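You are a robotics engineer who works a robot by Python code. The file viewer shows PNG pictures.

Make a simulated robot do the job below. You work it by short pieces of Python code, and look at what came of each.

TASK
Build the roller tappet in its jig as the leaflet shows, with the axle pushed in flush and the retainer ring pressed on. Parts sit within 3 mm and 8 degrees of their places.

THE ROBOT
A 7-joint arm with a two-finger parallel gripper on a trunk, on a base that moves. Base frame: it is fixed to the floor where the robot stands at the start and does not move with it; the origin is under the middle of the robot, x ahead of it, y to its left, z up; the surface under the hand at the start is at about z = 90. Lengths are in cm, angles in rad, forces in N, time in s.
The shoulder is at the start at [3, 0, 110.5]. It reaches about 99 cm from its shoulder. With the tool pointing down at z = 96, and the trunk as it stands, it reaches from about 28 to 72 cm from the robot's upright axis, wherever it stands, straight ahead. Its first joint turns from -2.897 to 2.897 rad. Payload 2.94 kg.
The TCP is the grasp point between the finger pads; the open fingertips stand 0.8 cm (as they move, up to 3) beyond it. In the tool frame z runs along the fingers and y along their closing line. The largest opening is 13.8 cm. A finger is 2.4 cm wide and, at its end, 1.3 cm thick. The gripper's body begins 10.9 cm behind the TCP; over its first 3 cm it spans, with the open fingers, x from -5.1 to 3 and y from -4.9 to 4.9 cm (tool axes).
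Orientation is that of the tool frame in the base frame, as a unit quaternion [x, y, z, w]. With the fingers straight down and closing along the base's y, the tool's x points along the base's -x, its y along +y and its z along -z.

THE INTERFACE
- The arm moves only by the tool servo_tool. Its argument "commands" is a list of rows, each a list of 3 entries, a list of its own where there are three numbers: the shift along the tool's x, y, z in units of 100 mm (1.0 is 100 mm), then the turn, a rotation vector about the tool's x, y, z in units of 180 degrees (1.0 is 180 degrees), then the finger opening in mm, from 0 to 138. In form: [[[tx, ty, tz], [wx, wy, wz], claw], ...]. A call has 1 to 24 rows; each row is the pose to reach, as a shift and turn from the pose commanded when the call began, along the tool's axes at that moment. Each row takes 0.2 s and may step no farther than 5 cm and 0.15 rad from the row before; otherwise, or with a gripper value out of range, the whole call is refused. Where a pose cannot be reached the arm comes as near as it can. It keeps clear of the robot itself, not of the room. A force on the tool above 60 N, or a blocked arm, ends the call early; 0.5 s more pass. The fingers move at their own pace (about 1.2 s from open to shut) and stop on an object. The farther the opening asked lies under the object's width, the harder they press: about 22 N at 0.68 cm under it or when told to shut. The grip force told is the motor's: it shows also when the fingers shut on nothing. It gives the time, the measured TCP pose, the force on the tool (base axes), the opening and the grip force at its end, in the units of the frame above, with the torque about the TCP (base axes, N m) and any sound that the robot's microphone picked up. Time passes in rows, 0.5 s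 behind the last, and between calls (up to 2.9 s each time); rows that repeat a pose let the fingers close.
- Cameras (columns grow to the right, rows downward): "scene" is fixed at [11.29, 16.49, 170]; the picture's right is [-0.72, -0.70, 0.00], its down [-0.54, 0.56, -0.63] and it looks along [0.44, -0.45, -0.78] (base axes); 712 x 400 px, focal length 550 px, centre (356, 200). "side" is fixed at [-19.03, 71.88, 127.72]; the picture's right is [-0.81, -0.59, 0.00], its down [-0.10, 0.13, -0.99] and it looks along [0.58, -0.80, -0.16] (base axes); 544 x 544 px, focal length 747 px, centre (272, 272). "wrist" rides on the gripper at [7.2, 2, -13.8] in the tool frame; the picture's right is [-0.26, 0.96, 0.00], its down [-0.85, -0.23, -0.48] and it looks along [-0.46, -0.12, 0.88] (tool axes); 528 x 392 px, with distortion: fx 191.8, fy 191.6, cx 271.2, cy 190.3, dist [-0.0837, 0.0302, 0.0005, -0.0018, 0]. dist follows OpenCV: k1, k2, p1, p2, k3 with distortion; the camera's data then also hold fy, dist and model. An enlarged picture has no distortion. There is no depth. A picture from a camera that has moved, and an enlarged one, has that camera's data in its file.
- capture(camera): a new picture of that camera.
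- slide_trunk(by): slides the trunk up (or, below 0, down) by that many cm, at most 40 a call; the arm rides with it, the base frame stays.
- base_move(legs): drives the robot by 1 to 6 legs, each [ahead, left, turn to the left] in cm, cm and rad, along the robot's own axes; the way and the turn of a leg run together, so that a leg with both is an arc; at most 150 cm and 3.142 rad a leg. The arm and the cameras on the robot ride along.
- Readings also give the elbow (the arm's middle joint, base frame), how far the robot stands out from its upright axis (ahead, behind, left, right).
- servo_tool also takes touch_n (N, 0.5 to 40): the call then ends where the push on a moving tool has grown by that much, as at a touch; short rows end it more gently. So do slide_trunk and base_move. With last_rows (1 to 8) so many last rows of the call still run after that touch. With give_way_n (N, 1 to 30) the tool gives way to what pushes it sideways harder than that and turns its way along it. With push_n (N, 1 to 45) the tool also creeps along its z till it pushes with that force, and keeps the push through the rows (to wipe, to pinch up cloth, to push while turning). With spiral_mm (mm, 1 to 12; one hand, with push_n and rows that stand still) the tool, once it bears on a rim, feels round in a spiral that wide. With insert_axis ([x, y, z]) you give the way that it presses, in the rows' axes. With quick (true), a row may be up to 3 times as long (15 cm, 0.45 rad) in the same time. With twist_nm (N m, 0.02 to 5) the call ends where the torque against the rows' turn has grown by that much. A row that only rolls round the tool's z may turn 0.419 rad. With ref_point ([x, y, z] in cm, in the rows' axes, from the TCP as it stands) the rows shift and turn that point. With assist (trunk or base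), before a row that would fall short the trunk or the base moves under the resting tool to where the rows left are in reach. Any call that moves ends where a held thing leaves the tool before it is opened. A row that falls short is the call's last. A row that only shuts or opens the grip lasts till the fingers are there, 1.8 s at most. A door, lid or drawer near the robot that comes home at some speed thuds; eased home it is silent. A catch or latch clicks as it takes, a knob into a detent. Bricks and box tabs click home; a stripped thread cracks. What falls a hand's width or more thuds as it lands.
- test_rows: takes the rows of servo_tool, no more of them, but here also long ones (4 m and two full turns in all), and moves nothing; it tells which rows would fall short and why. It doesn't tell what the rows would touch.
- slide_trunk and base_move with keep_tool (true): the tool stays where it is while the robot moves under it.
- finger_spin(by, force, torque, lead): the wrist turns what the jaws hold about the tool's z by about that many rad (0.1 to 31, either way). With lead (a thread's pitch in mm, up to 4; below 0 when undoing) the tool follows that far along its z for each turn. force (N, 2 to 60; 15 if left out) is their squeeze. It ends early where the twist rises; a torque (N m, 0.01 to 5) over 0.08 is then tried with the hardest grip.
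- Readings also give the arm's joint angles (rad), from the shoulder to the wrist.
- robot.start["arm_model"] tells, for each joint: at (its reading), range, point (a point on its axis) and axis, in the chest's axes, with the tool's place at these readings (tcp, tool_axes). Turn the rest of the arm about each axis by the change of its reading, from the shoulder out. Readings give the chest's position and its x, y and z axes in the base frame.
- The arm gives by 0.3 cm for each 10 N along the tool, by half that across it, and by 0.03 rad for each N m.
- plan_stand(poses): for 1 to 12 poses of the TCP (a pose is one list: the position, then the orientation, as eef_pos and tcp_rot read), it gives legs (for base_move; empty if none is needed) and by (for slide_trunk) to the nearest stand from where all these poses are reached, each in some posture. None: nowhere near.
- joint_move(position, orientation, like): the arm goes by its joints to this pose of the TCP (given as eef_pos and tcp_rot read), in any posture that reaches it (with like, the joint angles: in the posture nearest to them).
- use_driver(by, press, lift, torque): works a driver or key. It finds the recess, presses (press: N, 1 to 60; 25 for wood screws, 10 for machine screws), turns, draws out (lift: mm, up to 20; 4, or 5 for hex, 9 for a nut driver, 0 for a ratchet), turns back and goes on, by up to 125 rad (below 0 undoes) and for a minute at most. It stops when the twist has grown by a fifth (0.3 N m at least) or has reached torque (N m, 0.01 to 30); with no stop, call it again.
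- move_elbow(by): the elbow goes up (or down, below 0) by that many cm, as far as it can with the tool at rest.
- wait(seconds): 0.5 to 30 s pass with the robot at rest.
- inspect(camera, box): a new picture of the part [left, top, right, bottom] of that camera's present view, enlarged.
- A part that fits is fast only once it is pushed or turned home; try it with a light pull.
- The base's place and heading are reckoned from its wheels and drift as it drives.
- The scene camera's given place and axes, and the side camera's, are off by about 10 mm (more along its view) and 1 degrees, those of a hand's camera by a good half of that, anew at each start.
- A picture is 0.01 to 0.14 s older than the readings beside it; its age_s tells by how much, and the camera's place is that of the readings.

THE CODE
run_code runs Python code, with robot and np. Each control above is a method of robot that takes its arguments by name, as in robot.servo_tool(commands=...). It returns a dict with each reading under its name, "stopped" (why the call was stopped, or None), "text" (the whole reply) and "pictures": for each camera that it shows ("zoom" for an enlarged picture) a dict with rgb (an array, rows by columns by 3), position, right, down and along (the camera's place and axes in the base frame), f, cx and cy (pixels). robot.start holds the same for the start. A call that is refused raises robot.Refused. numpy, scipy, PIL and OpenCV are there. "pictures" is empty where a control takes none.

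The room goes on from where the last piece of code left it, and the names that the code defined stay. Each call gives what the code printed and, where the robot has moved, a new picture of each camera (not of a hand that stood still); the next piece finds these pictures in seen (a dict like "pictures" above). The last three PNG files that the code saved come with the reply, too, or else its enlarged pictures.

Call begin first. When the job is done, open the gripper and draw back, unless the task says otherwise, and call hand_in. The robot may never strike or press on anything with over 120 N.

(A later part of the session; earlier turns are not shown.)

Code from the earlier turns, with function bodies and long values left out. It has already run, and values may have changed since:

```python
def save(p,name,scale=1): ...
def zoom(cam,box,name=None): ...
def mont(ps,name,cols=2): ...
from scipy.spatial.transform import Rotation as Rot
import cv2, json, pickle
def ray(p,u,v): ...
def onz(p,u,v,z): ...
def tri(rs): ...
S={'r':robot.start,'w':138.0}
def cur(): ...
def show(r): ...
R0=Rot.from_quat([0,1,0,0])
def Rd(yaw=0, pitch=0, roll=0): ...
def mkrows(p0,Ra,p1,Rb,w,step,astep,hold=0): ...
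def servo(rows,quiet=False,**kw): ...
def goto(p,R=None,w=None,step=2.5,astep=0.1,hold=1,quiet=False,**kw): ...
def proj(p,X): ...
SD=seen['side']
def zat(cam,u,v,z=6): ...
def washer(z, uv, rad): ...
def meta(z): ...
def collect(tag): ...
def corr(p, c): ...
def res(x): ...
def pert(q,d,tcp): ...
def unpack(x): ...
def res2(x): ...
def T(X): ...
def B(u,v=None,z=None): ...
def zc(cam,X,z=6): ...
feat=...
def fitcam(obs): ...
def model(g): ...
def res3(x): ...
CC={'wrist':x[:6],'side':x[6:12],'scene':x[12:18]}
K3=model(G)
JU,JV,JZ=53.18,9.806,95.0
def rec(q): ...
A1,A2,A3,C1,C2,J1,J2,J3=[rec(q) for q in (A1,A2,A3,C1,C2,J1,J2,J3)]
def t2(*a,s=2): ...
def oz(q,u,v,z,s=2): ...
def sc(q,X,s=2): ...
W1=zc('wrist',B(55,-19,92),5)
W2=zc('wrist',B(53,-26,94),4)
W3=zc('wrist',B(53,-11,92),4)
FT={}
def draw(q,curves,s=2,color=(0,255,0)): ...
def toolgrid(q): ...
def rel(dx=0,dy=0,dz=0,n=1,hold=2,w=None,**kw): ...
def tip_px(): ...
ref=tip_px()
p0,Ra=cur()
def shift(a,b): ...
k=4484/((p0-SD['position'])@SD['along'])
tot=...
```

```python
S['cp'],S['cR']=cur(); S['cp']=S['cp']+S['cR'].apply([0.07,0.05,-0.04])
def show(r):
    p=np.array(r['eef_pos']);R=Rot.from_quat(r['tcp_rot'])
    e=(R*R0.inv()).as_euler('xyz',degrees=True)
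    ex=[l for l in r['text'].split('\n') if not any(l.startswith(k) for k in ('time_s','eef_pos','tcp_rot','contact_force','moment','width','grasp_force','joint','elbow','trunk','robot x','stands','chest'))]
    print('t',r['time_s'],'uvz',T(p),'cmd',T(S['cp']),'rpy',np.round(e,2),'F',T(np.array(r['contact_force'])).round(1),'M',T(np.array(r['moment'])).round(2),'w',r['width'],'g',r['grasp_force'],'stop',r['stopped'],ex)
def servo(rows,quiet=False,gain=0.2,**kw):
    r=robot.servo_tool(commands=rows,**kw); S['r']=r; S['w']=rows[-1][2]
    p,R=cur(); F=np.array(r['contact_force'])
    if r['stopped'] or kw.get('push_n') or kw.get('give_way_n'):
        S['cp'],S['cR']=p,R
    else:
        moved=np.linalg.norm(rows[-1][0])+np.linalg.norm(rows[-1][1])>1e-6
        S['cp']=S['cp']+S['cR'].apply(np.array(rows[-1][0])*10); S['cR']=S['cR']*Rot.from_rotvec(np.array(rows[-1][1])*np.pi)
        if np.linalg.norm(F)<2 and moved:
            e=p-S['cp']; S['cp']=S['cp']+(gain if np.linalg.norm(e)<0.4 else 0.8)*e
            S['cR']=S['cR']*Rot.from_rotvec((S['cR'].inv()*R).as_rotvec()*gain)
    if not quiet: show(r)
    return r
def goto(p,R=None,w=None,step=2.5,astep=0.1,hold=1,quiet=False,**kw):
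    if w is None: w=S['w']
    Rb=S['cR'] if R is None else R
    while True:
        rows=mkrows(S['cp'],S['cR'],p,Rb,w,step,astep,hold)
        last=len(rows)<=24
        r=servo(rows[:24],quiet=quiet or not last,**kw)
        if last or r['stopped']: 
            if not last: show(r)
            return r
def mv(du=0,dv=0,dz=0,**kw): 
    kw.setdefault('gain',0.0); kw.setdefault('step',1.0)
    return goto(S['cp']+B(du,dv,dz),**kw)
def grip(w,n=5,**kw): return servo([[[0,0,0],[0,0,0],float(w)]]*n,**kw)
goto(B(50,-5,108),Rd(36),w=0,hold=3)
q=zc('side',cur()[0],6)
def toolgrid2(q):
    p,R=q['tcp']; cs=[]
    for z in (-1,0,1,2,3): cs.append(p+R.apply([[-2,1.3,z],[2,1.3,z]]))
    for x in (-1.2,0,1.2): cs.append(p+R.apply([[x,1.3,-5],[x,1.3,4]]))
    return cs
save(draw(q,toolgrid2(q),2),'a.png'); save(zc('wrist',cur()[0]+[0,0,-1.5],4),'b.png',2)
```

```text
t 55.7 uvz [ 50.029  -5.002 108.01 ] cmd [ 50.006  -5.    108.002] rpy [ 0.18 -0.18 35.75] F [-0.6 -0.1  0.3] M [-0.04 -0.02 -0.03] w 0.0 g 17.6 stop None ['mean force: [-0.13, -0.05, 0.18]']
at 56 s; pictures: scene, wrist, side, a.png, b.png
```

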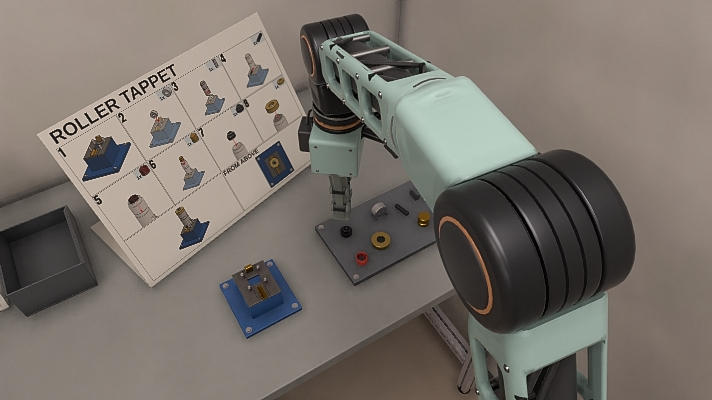

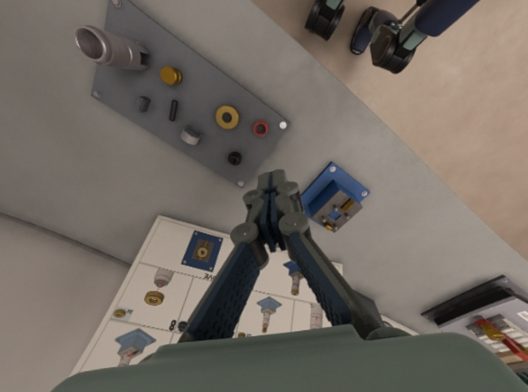

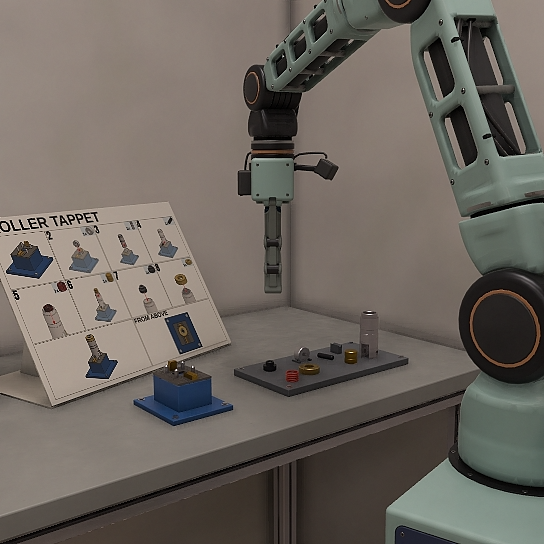

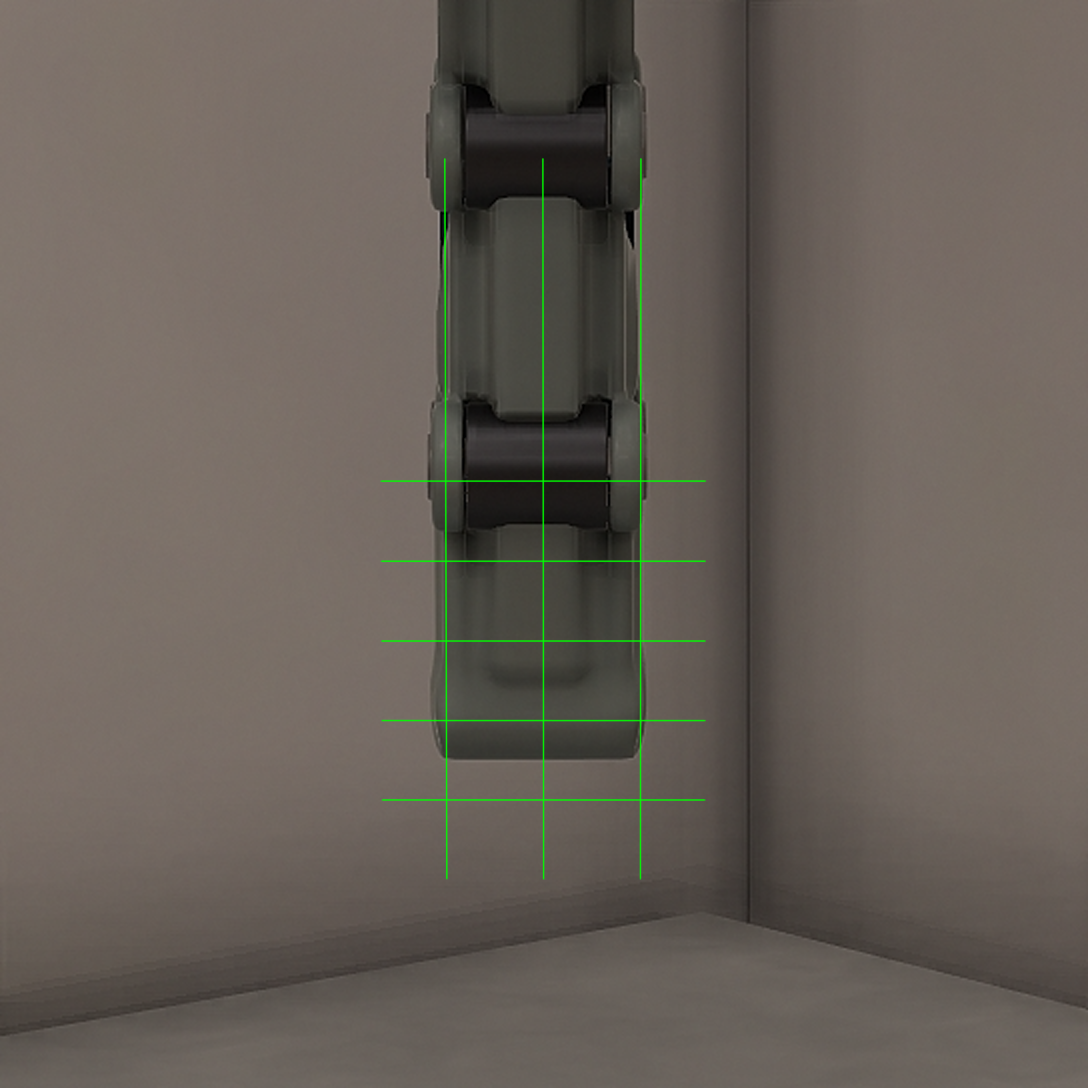

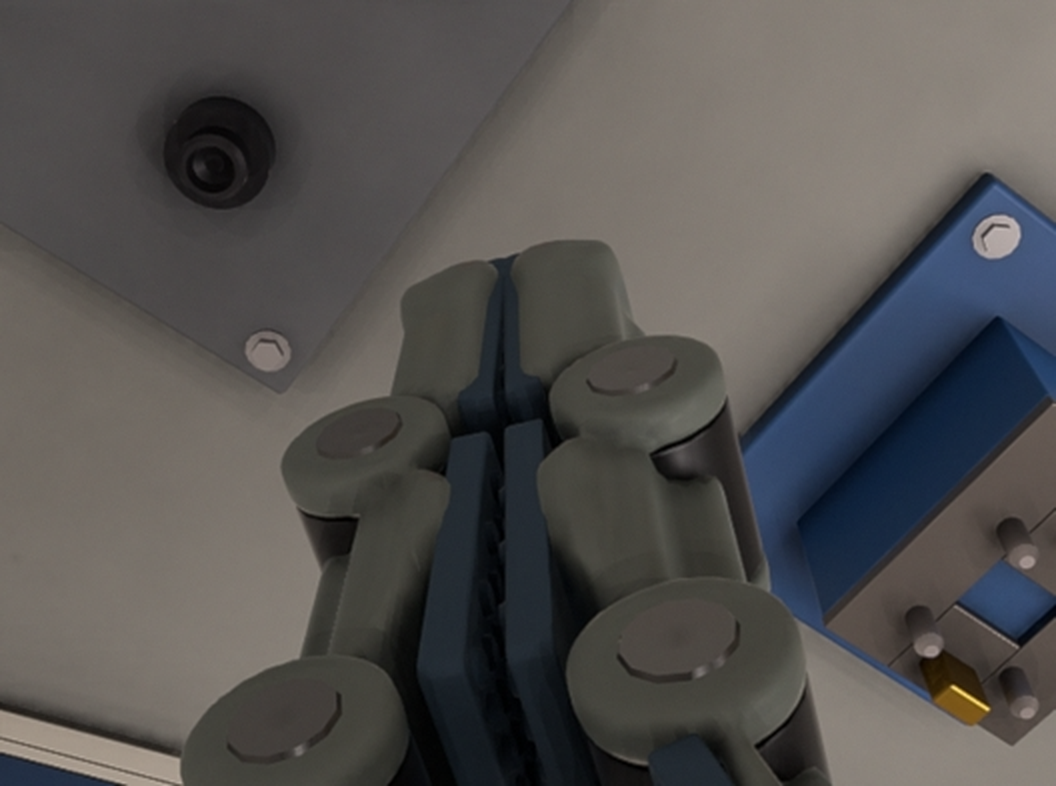

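```python
def tipz(w): return float(np.interp(w,[0,8,20,32,50],[2.6,2.72,2.85,2.93,2.97]))
def circ(c,r,axis=(0,0,1),n=49):
    # c, axis in table coordinates
    a=np.array(axis,float);a/=np.linalg.norm(a); e1=np.cross(a,[0.3,0.5,0.81]);e1/=np.linalg.norm(e1);e2=np.cross(a,e1)
    t=np.linspace(0,2*np.pi,n)[:,None]; return B(np.array(c,float)+r*(np.cos(t)*e1+np.sin(t)*e2))
def crop(q,X,half,s):
    u,v=proj(q,X)[0]; l,t=int(u-half),int(v-half)
    im=np.asarray(q['rgb']); pad=np.pad(im,((600,600),(600,600),(0,0)))
    r=dict(q); r['rgb']=pad[t+600:t+600+2*half,l+600:l+600+2*half]; r['cx']=q['cx']-l; r['cy']=q['cy']-t; return r
def views(qs,X,curves,cm=2.5,out=520,name='a.png',cols=3):
    ims=[]
    for q in qs:
        half=int(cm*sc(q,X,1)); c=crop(q,B(X),half,1); d=draw(c,curves,out/(2*half))
        ims.append({'rgb':cv2.resize(d['rgb'],(out,out))})
    mont(ims,name,min(cols,len(ims)))
print(oz(W1,655,423,92.53),oz(W1,655,504,92.53),oz(W1,822,470,92.53),oz(W1,805,385,92.53))
RC=np.array([56.45,-16.23,92.53])
def roller(c,ax=(1,0,0)): 
    ax=np.array(ax,float); return [circ(c+ax*s*0.58,1.3,ax) for s in(-1,1)]+[circ(c-ax*0.65,0.42,ax)]
goto(B(RC[0],RC[1],102),Rd(75),w=30,hold=3)
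W4=zc('wrist',B(RC),6)
views([A2,C2,W1,W4],RC,roller(RC),cm=2,cols=2)
```

```text
[ 55.81  -17.155  92.53 ] [ 57.015 -17.422  92.53 ] [ 57.058 -14.912  92.53 ] [ 55.752 -14.893  92.53 ]
t 57.8 uvz [ 56.386 -16.322 102.07 ] cmd [ 56.437 -16.248 102.014] rpy [ 0.16  0.02 74.89] F [-0.4  0.3 -1.6] M [-0.02  0.    0.01] w 2.99 g 0.1 stop None ['mean force: [0.49, -0.36, 0.09]']
at 58 s; pictures: scene, wrist, side, a.png
```

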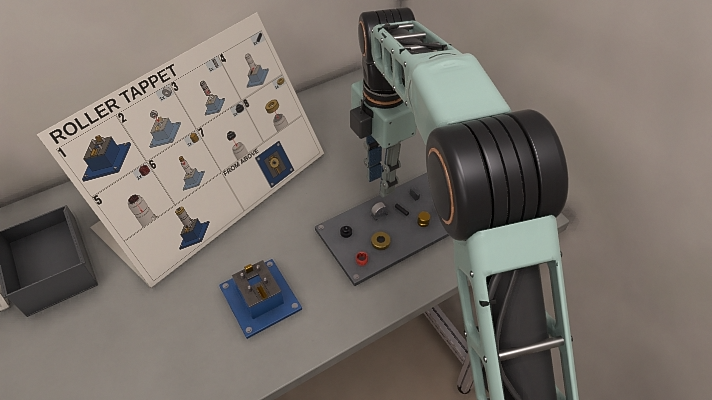

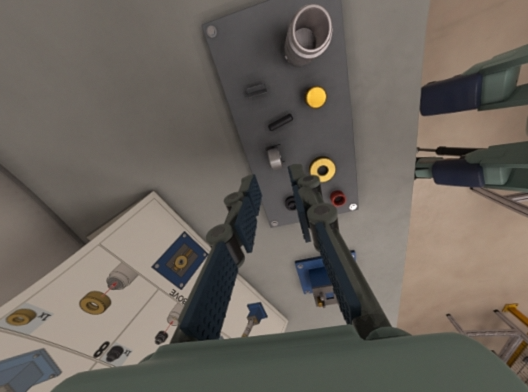

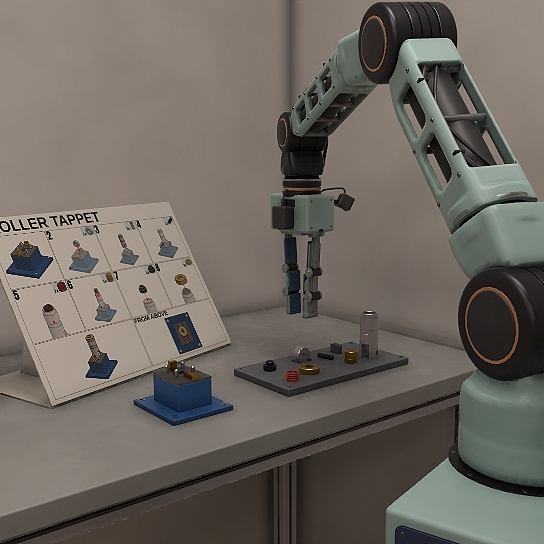

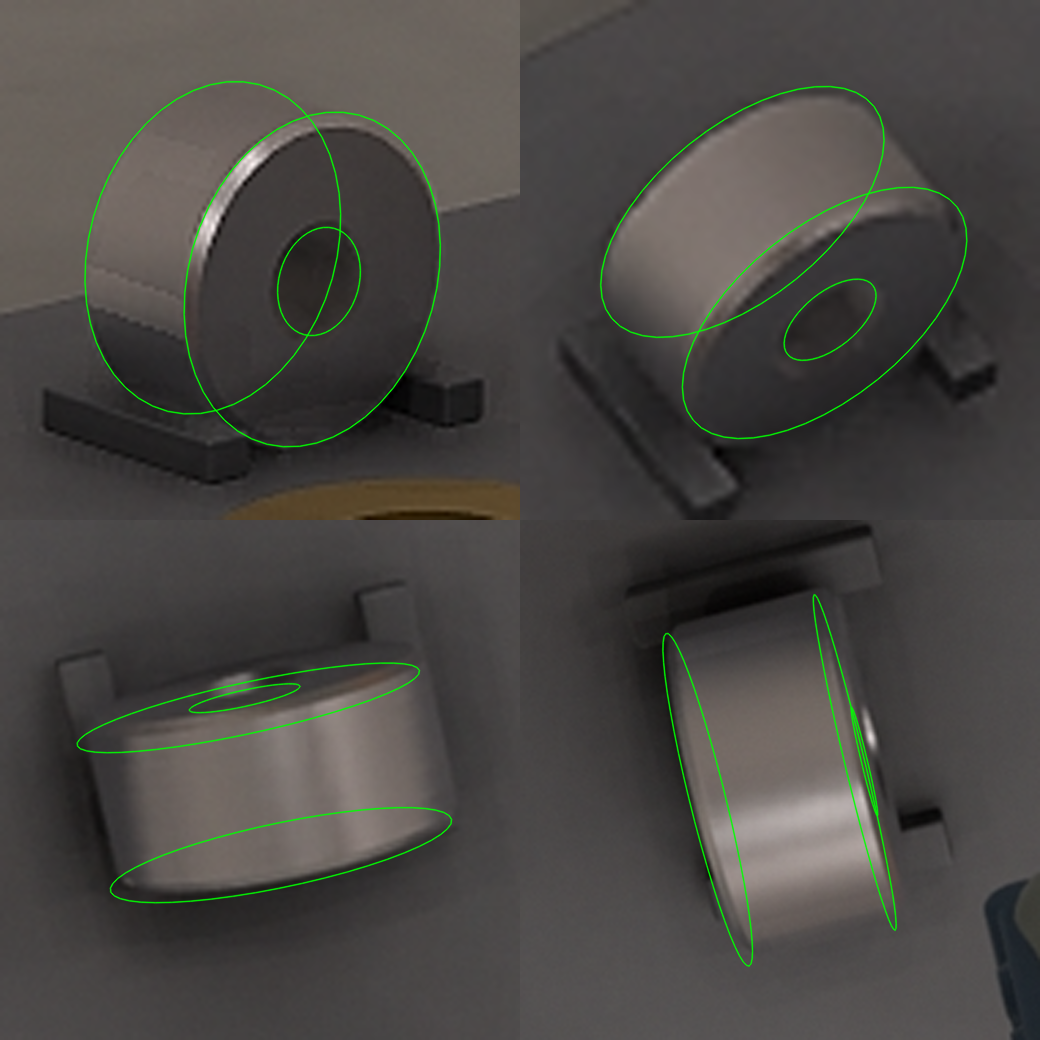

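```python
RC=np.array([56.39,-16.21,92.52])
WB1=zc('wrist',B(51,-26.7,95),4); WA1=zc('wrist',B(54.9,-20.1,91.6),6)
goto(B(RC[0],RC[1],97.5),Rd(75),w=26,hold=1)
goto(B(RC[0],RC[1],95.85),step=0.5,hold=2,touch_n=4)
def look(X,curves=[],cm=2.5,zw=6,name='a.png',out=520):
    X=np.array(X,float); qs=[zc('side',B(X),6),zc('scene',B(X),6),zc('wrist',B(X),zw)]
    views(qs,X,curves,cm=cm,name=name,out=out); return qs
Q=look(RC+[0,0,0.8],[])
```

```text
t 58.8 uvz [ 56.408 -16.213  97.51 ] cmd [ 56.394 -16.211  97.502] rpy [ 0.16  0.02 74.89] F [ 0.1 -0.1 -0.3] M [-0.01 -0.02  0.03] w 2.61 g 0.1 stop None []
t 60.2 uvz [ 56.363 -16.121  95.74 ] cmd [ 56.385 -16.192  95.828] rpy [ 0.16  0.02 74.89] F [0.9 0.4 0.1] M [ 0.02  0.01 -0.01] w 2.61 g 0.1 stop None ['mean force: [0.11, -0.23, -0.07]']
at 60 s; pictures: scene, wrist, side, a.png
```

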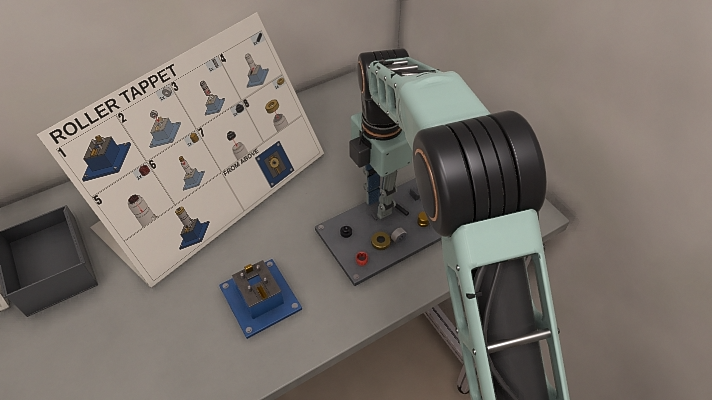

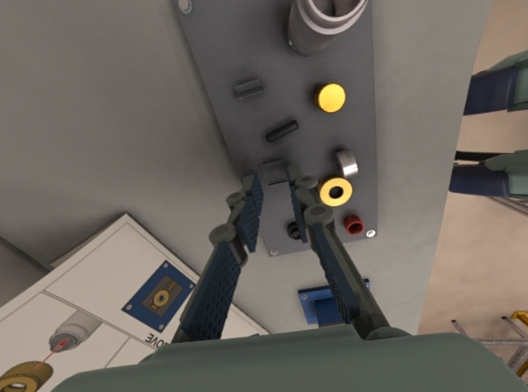

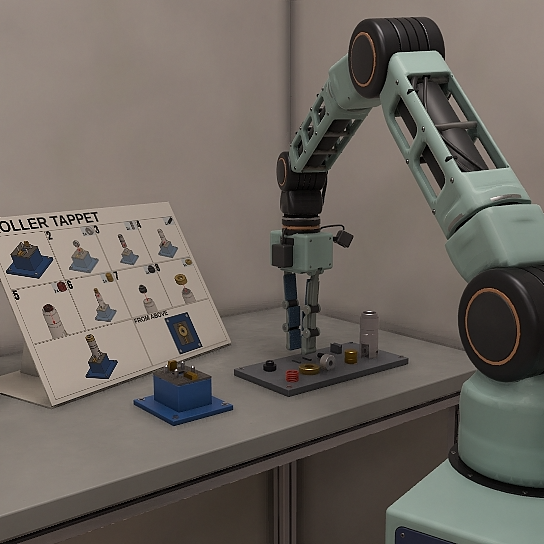

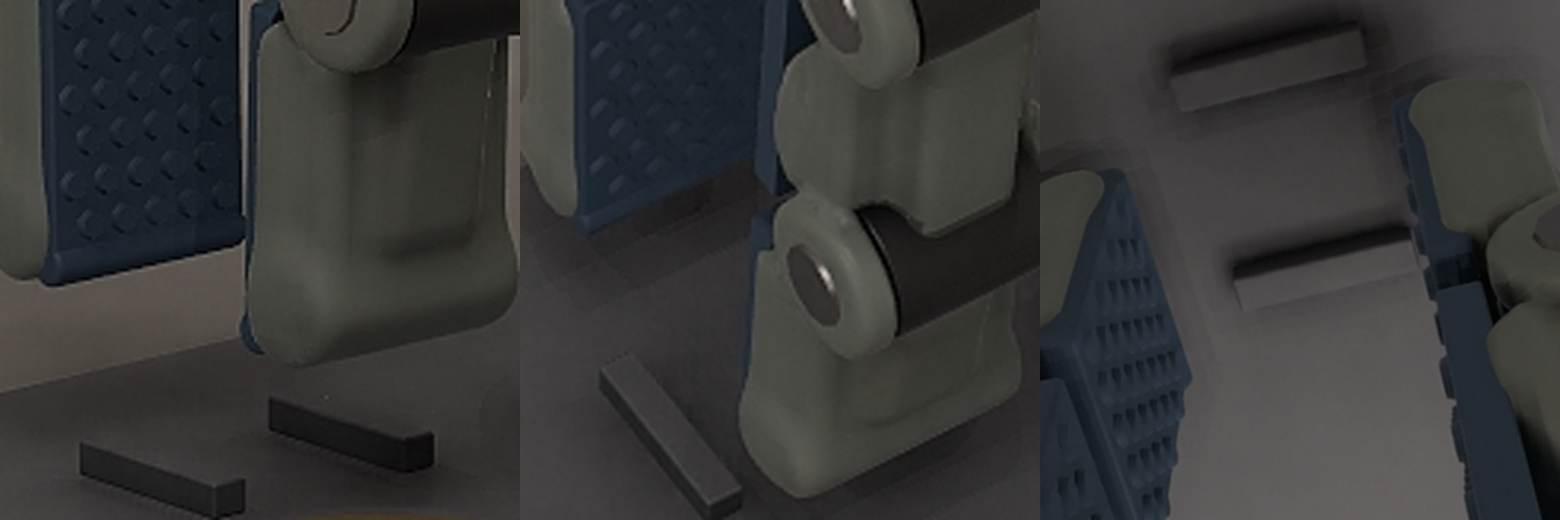

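```python
goto(B(RC[0],RC[1],102),step=1.5,hold=2)
Q=look([50.5,-16,92.5],[],cm=3.2)
save(zc('side',B(52,-17,93),3),'b.png',2)
```

```text
t 61.7 uvz [ 56.428 -16.208 102.05 ] cmd [ 56.398 -16.21  102.01 ] rpy [ 0.16  0.02 74.89] F [-0.2  0.1 -0.3] M [-0.01 -0.    0.  ] w 2.61 g 0.0 stop None ['mean force: [-0.24, -0.03, 0.9]']
at 62 s; pictures: scene, wrist, side, a.png, b.png
```

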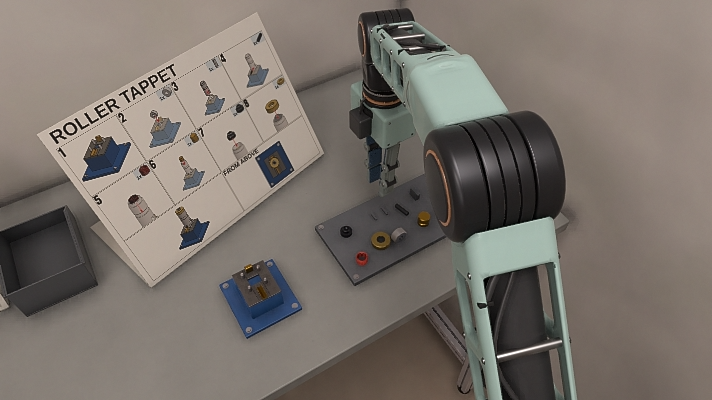

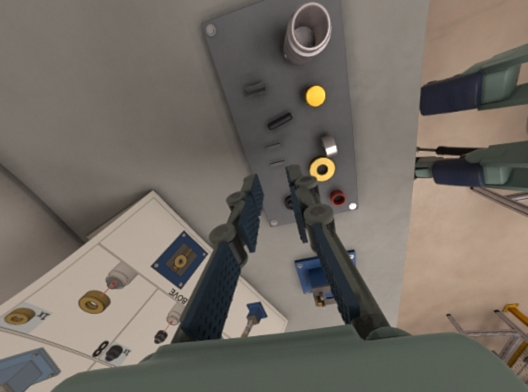

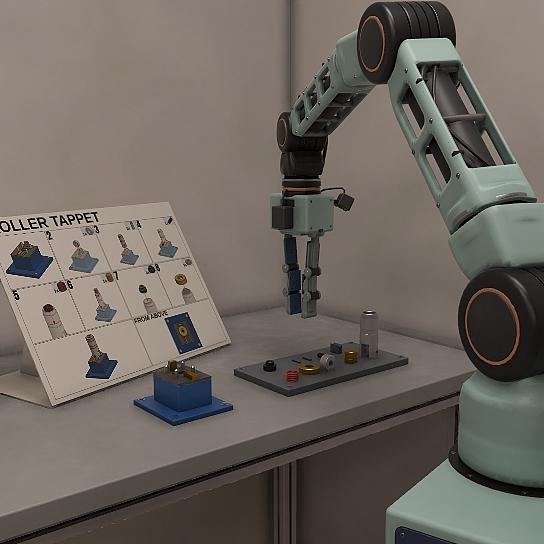

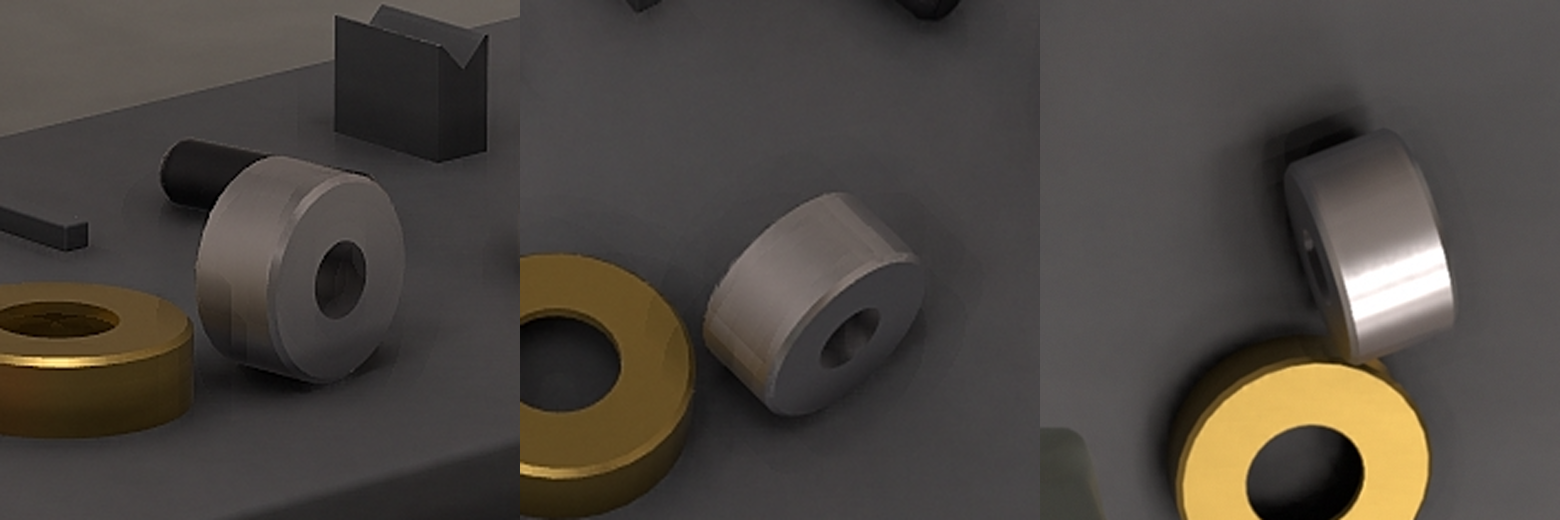

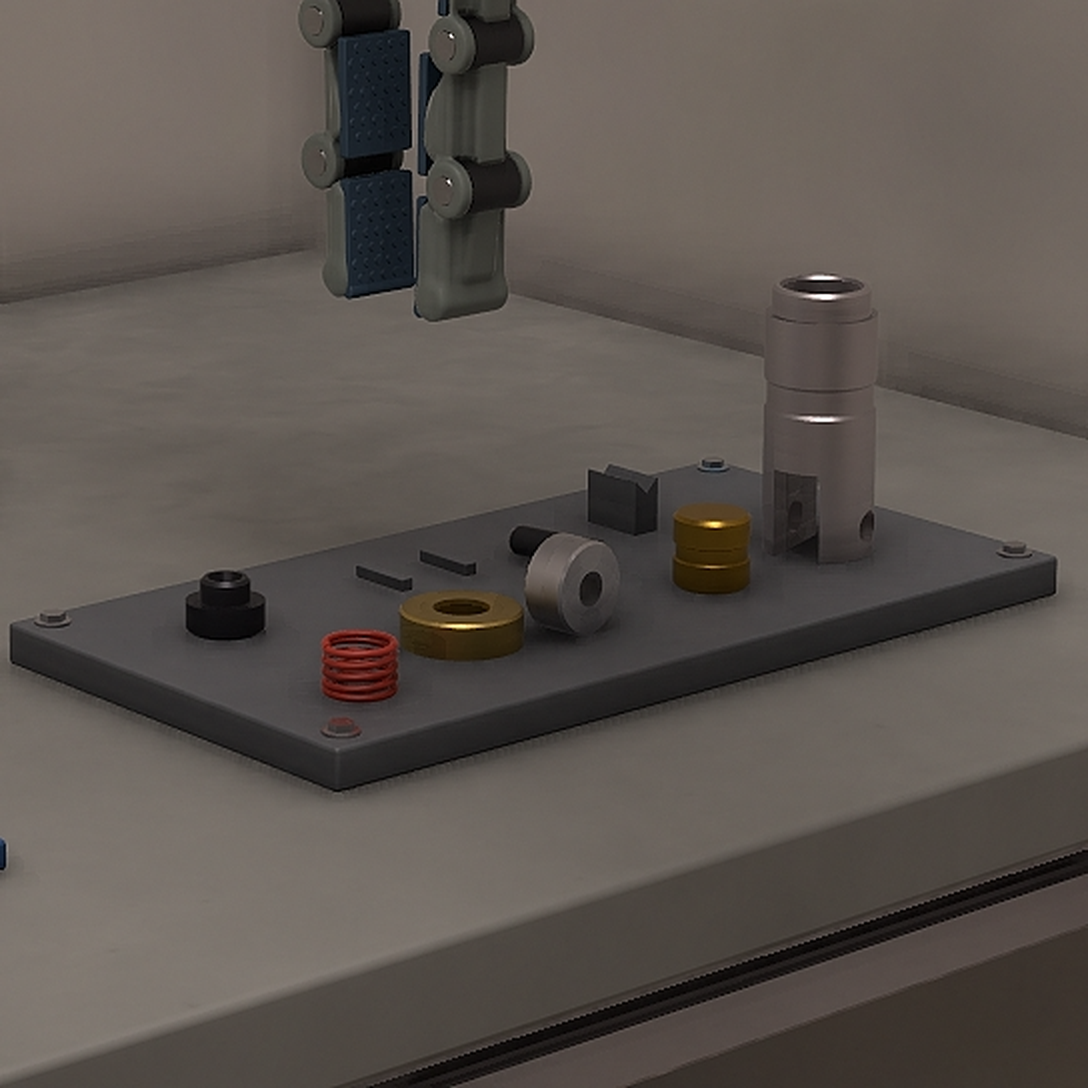

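```python
def views(qs,X,curves,cm=2.5,out=520,name='a.png',cols=3):
    global VC,VO
    ims=[];VC=[];VO=(out,min(cols,len(qs)))
    for q in qs:
        half=int(cm*sc(q,X,1)); c=crop(q,B(X),half,1); s=out/(2*half); d=draw(c,curves,s)
        ims.append({'rgb':cv2.resize(d['rgb'],(out,out))})
        c=dict(c); c['f']*=s; c['cx']*=s; c['cy']*=s; VC.append(c)
    mont(ims,name,min(cols,len(ims)))
def vray(u,v):
    out,cols=VO; i=int(v//out)*cols+int(u//out); return ray(VC[i],u%out,v%out)
def vtri(*pts):
    X,e=tri([vray(*p) for p in pts]); return T(X),np.round(e,3)
def vz(u,v,z):
    o,d=vray(u,v); return T(o+d*(z-o[2])/d[2])
views(Q,np.array([50.5,-16,92.5]),[],cm=3.2)
f,e=vtri((341,279),(849,338)); print(f,e)
RC=f+[0.62,0,0]
views(Q,RC,roller(RC),cm=2)
```

```text
[ 49.092 -16.028  92.574] [0.006 0.006]
at 62 s; pictures: a.png
```

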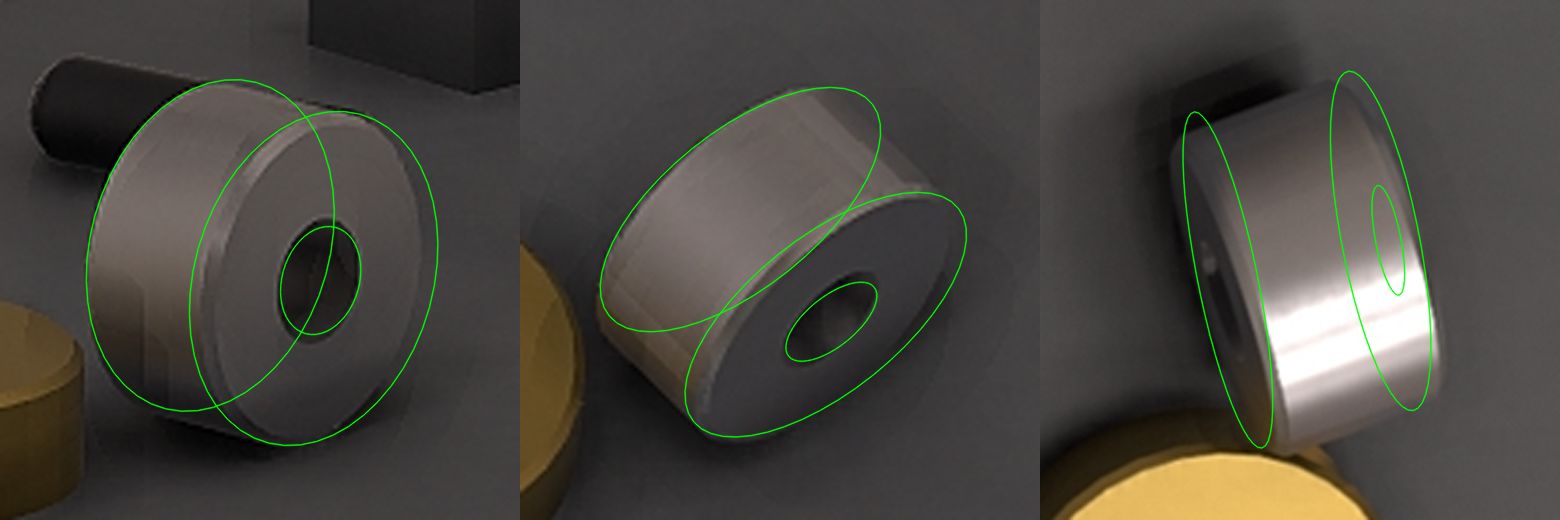

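```python
a=np.radians(7.5); ax=np.array([np.cos(a),np.sin(a),0]); RC=f+ax*0.63; RC[2]=92.54
print(RC); views(Q,RC,roller(RC,ax),cm=2)
```

```text
[ 49.717 -15.946  92.54 ]
at 62 s; pictures: a.png
```

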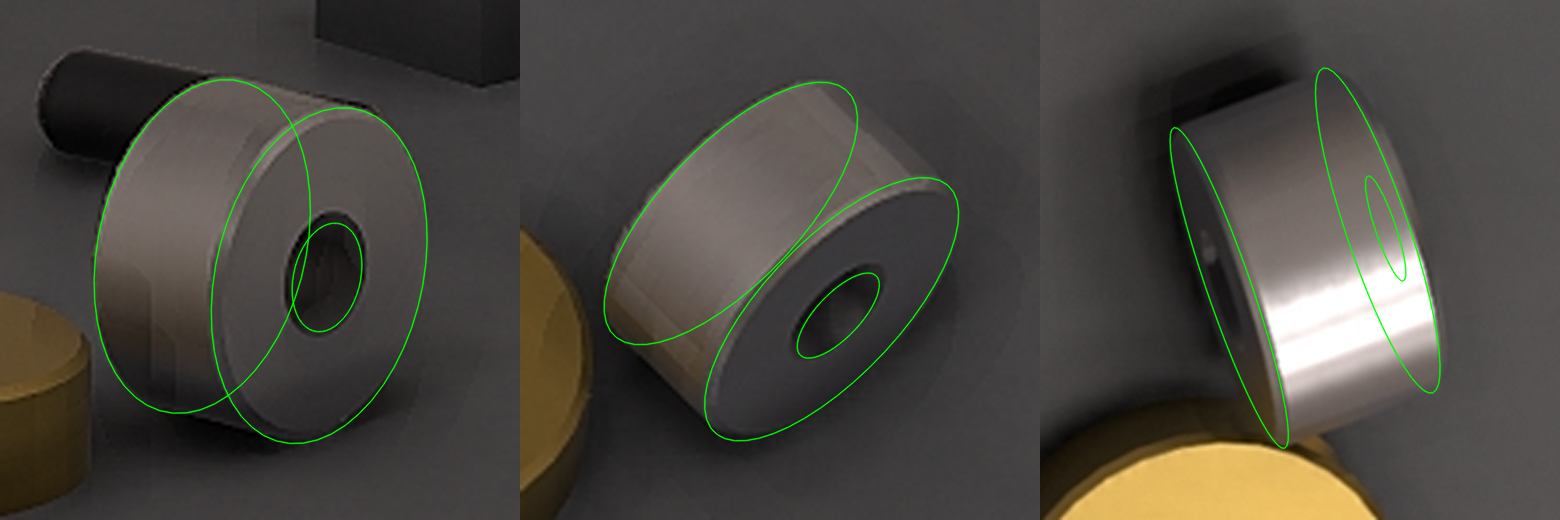

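```python
goto(B(RC[0],RC[1],101),Rd(82.5),w=26,hold=1)
goto(B(RC[0],RC[1],97.5),step=1,hold=1)
goto(B(RC[0],RC[1],95.85),step=0.5,hold=2,touch_n=4)
Q=look(RC+[0,0,0.6],roller(RC,ax))
```

```text
t 62.9 uvz [ 49.756 -15.842 100.88 ] cmd [ 49.724 -15.925 100.976] rpy [-0.26  0.23 82.3 ] F [0.1 0.8 0.1] M [-0.03 -0.01  0.02] w 2.61 g 0.0 stop None []
t 64.0 uvz [ 49.799 -15.851  97.4  ] cmd [ 49.733 -15.927  97.48 ] rpy [-0.01  0.16 82.3 ] F [ 0.3 -0.7  0.8] M [-0.01  0.01  0.01] w 2.61 g 0.1 stop None []
t 65.3 uvz [ 49.718 -15.935  95.86 ] cmd [ 49.717 -15.943  95.852] rpy [-0.09  0.08 82.3 ] F [-0.3  0.7  0. ] M [-0.02 -0.01  0.03] w 2.61 g 0.1 stop None ['mean force: [0.47, 0.14, -0.04]']
at 65 s; pictures: scene, wrist, side, a.png
```

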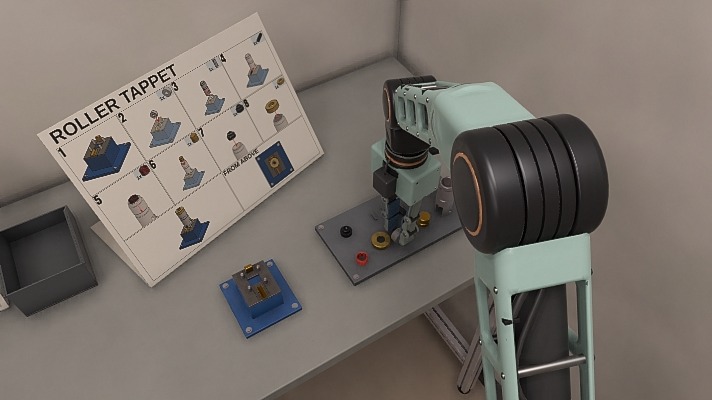

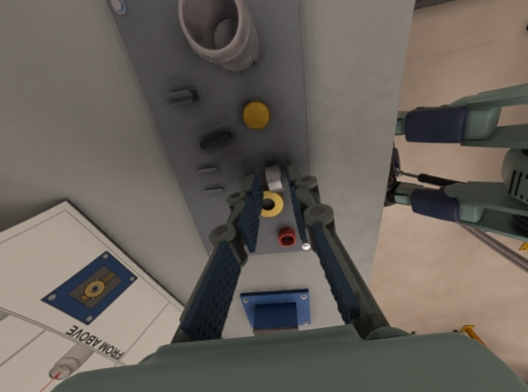

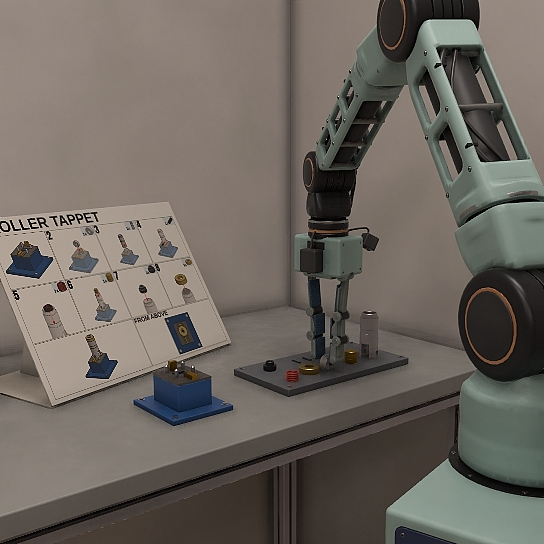

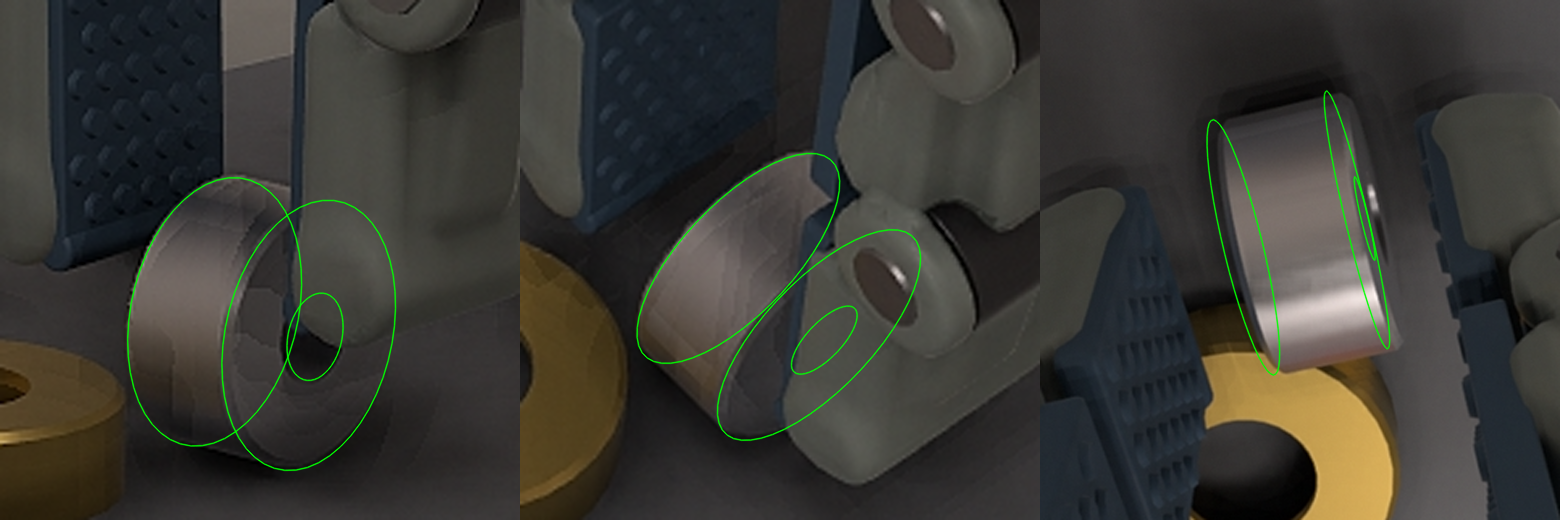

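```python
mv(du=-0.08)
servo([[[0,0,0],[0,0,0],w] for w in (22,18,15,12,9,6,4,4,4)])
Q0=look(RC+[0,0,0.6],roller(RC,ax),name='b.png')
mv(dz=2.0,step=0.5); mv(dz=6,step=1.5,hold=2)
RH=RC+[0,0,8]
Q=look(RH+[0,0,0.6],roller(RH,ax))
```

```text
t 65.8 uvz [ 49.665 -15.929  95.86 ] cmd [ 49.637 -15.943  95.852] rpy [-0.09  0.08 82.3 ] F [ 0.3  0.6 -0.4] M [ 0.    0.03 -0.01] w 2.61 g 0.1 stop None []
t 68.2 uvz [ 49.675 -15.926  95.86 ] cmd [ 49.637 -15.943  95.852] rpy [-0.01  0.16 82.78] F [-1.  -0.2 -0.6] M [ 0.04  0.02 -0.03] w 1.3 g 22.1 stop None ['mean force: [-0.13, 0.0, -0.03]']
t 69.6 uvz [ 49.653 -16.077  97.78 ] cmd [ 49.637 -15.943  97.852] rpy [-0.01  0.16 82.78] F [ 0.   0.7 -1.2] M [0.03 0.04 0.  ] w 1.3 g 21.5 stop None []
t 71.1 uvz [ 49.655 -15.89  103.81 ] cmd [ 49.637 -15.943 103.852] rpy [-0.01  0.16 82.78] F [ 0.3  0.5 -0.9] M [0.02 0.01 0.02] w 1.3 g 22.2 stop None ['mean force: [-0.25, -0.21, -0.4]']
at 71 s; pictures: scene, wrist, side, b.png, a.png
```

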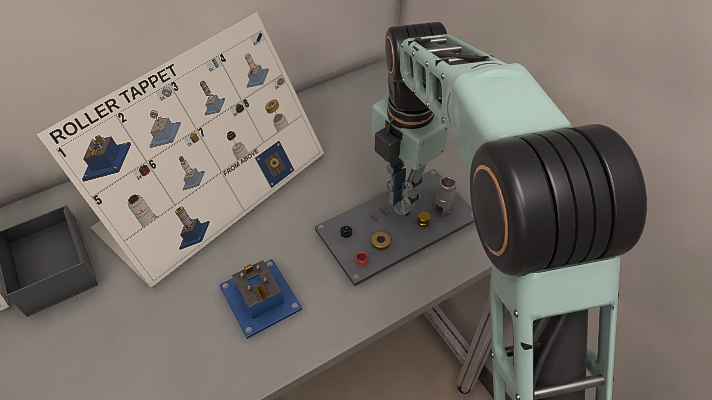

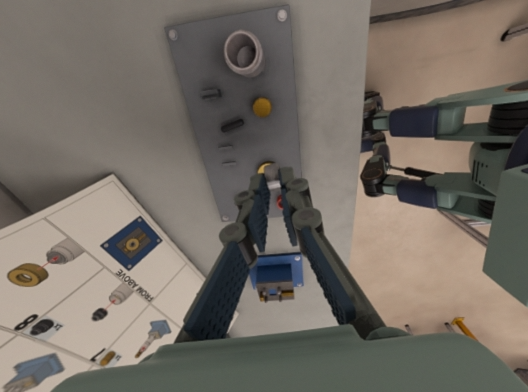

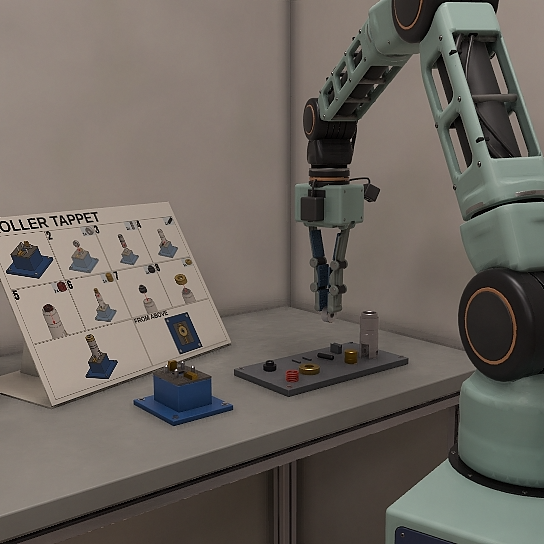

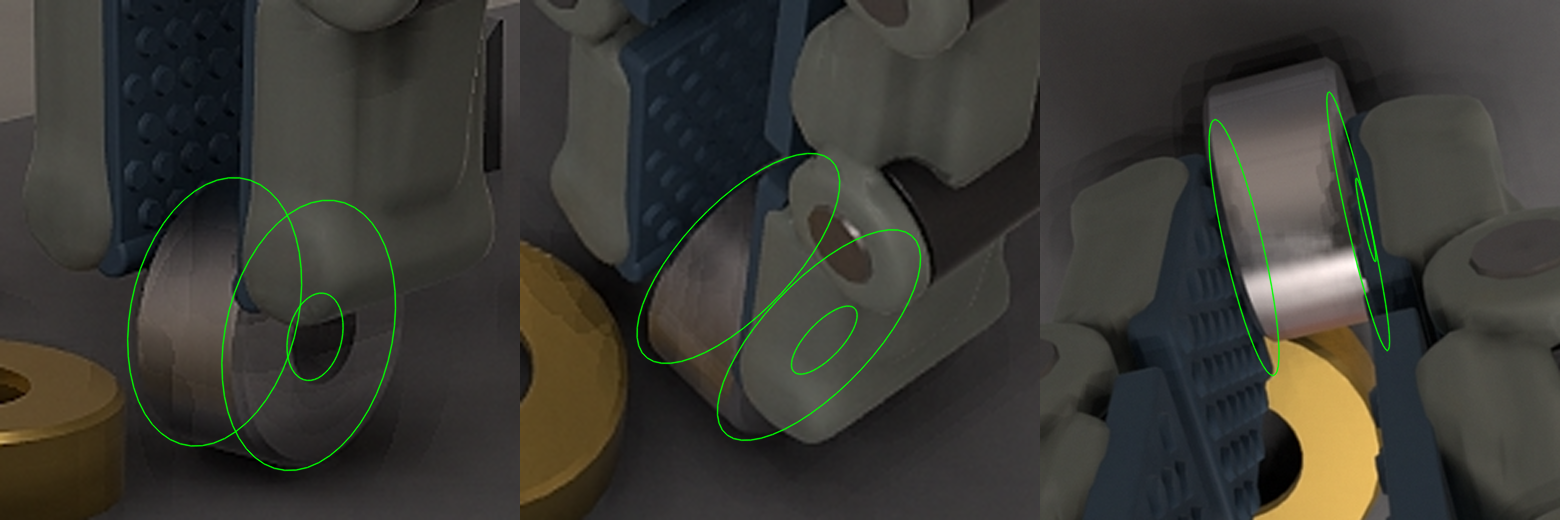

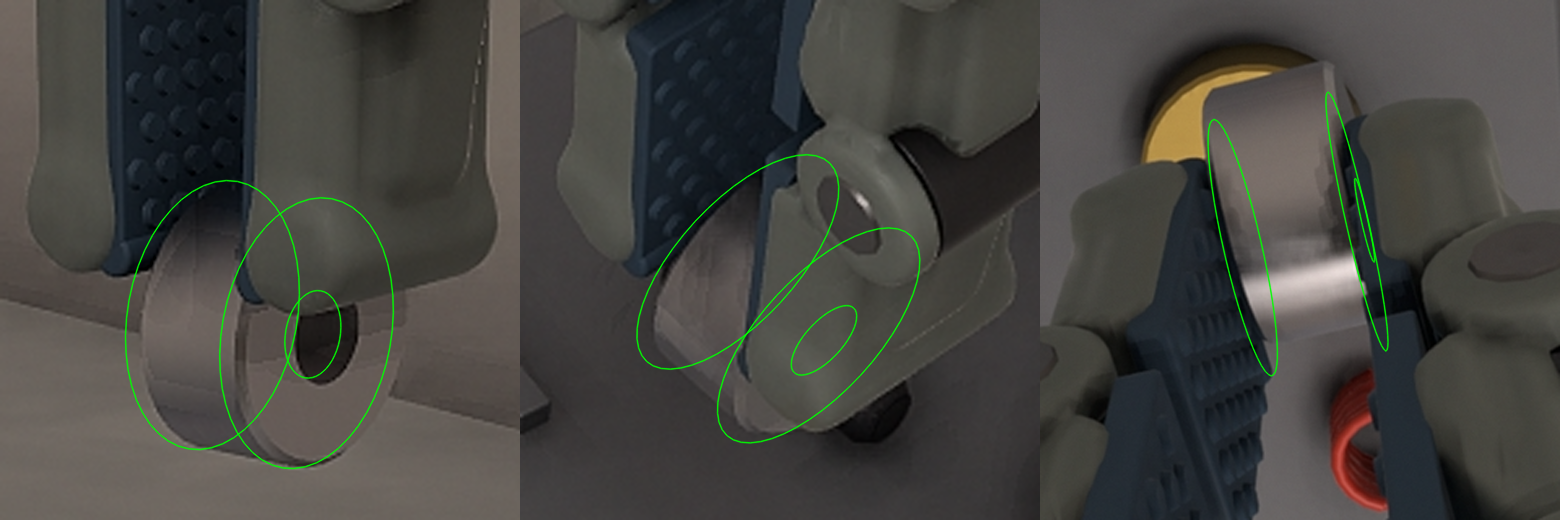

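```python
goto(B(JU,JV+0.3,104.5),Rd(75),hold=1)
goto(B(JU,JV+0.3,101.6),step=1,hold=3)
RH=np.array([JU,JV,101.6-3.31])
pocket=[(B(np.array([[JU+a*0.715,JV+b*0.965,JZ] for a,b in((-1,-1),(-1,1),(1,1),(1,-1),(-1,-1))])),(255,0,0))]+[(K3['pin'+n][None],(255,0,0)) for n in('NR','NL','FR','FL')]
Q=look([JU,JV,97],roller(RH)+pocket,cm=3,out=600)
```

```text
t 73.9 uvz [ 53.033  10.1   104.53 ] cmd [ 53.151  10.105 104.506] rpy [-0.05 -0.25 75.37] F [ 0.5 -0.4  0.2] M [0.02 0.01 0.  ] w 1.3 g 22.3 stop None []
t 75.1 uvz [ 53.088  10.125 101.62 ] cmd [ 53.162  10.11  101.604] rpy [-0.05 -0.25 75.37] F [-0.7  1.3 -1. ] M [-0.02  0.   -0.02] w 1.3 g 21.7 stop None ['mean force: [-0.26, -0.01, -0.45]']
at 75 s; pictures: scene, wrist, side, a.png
```

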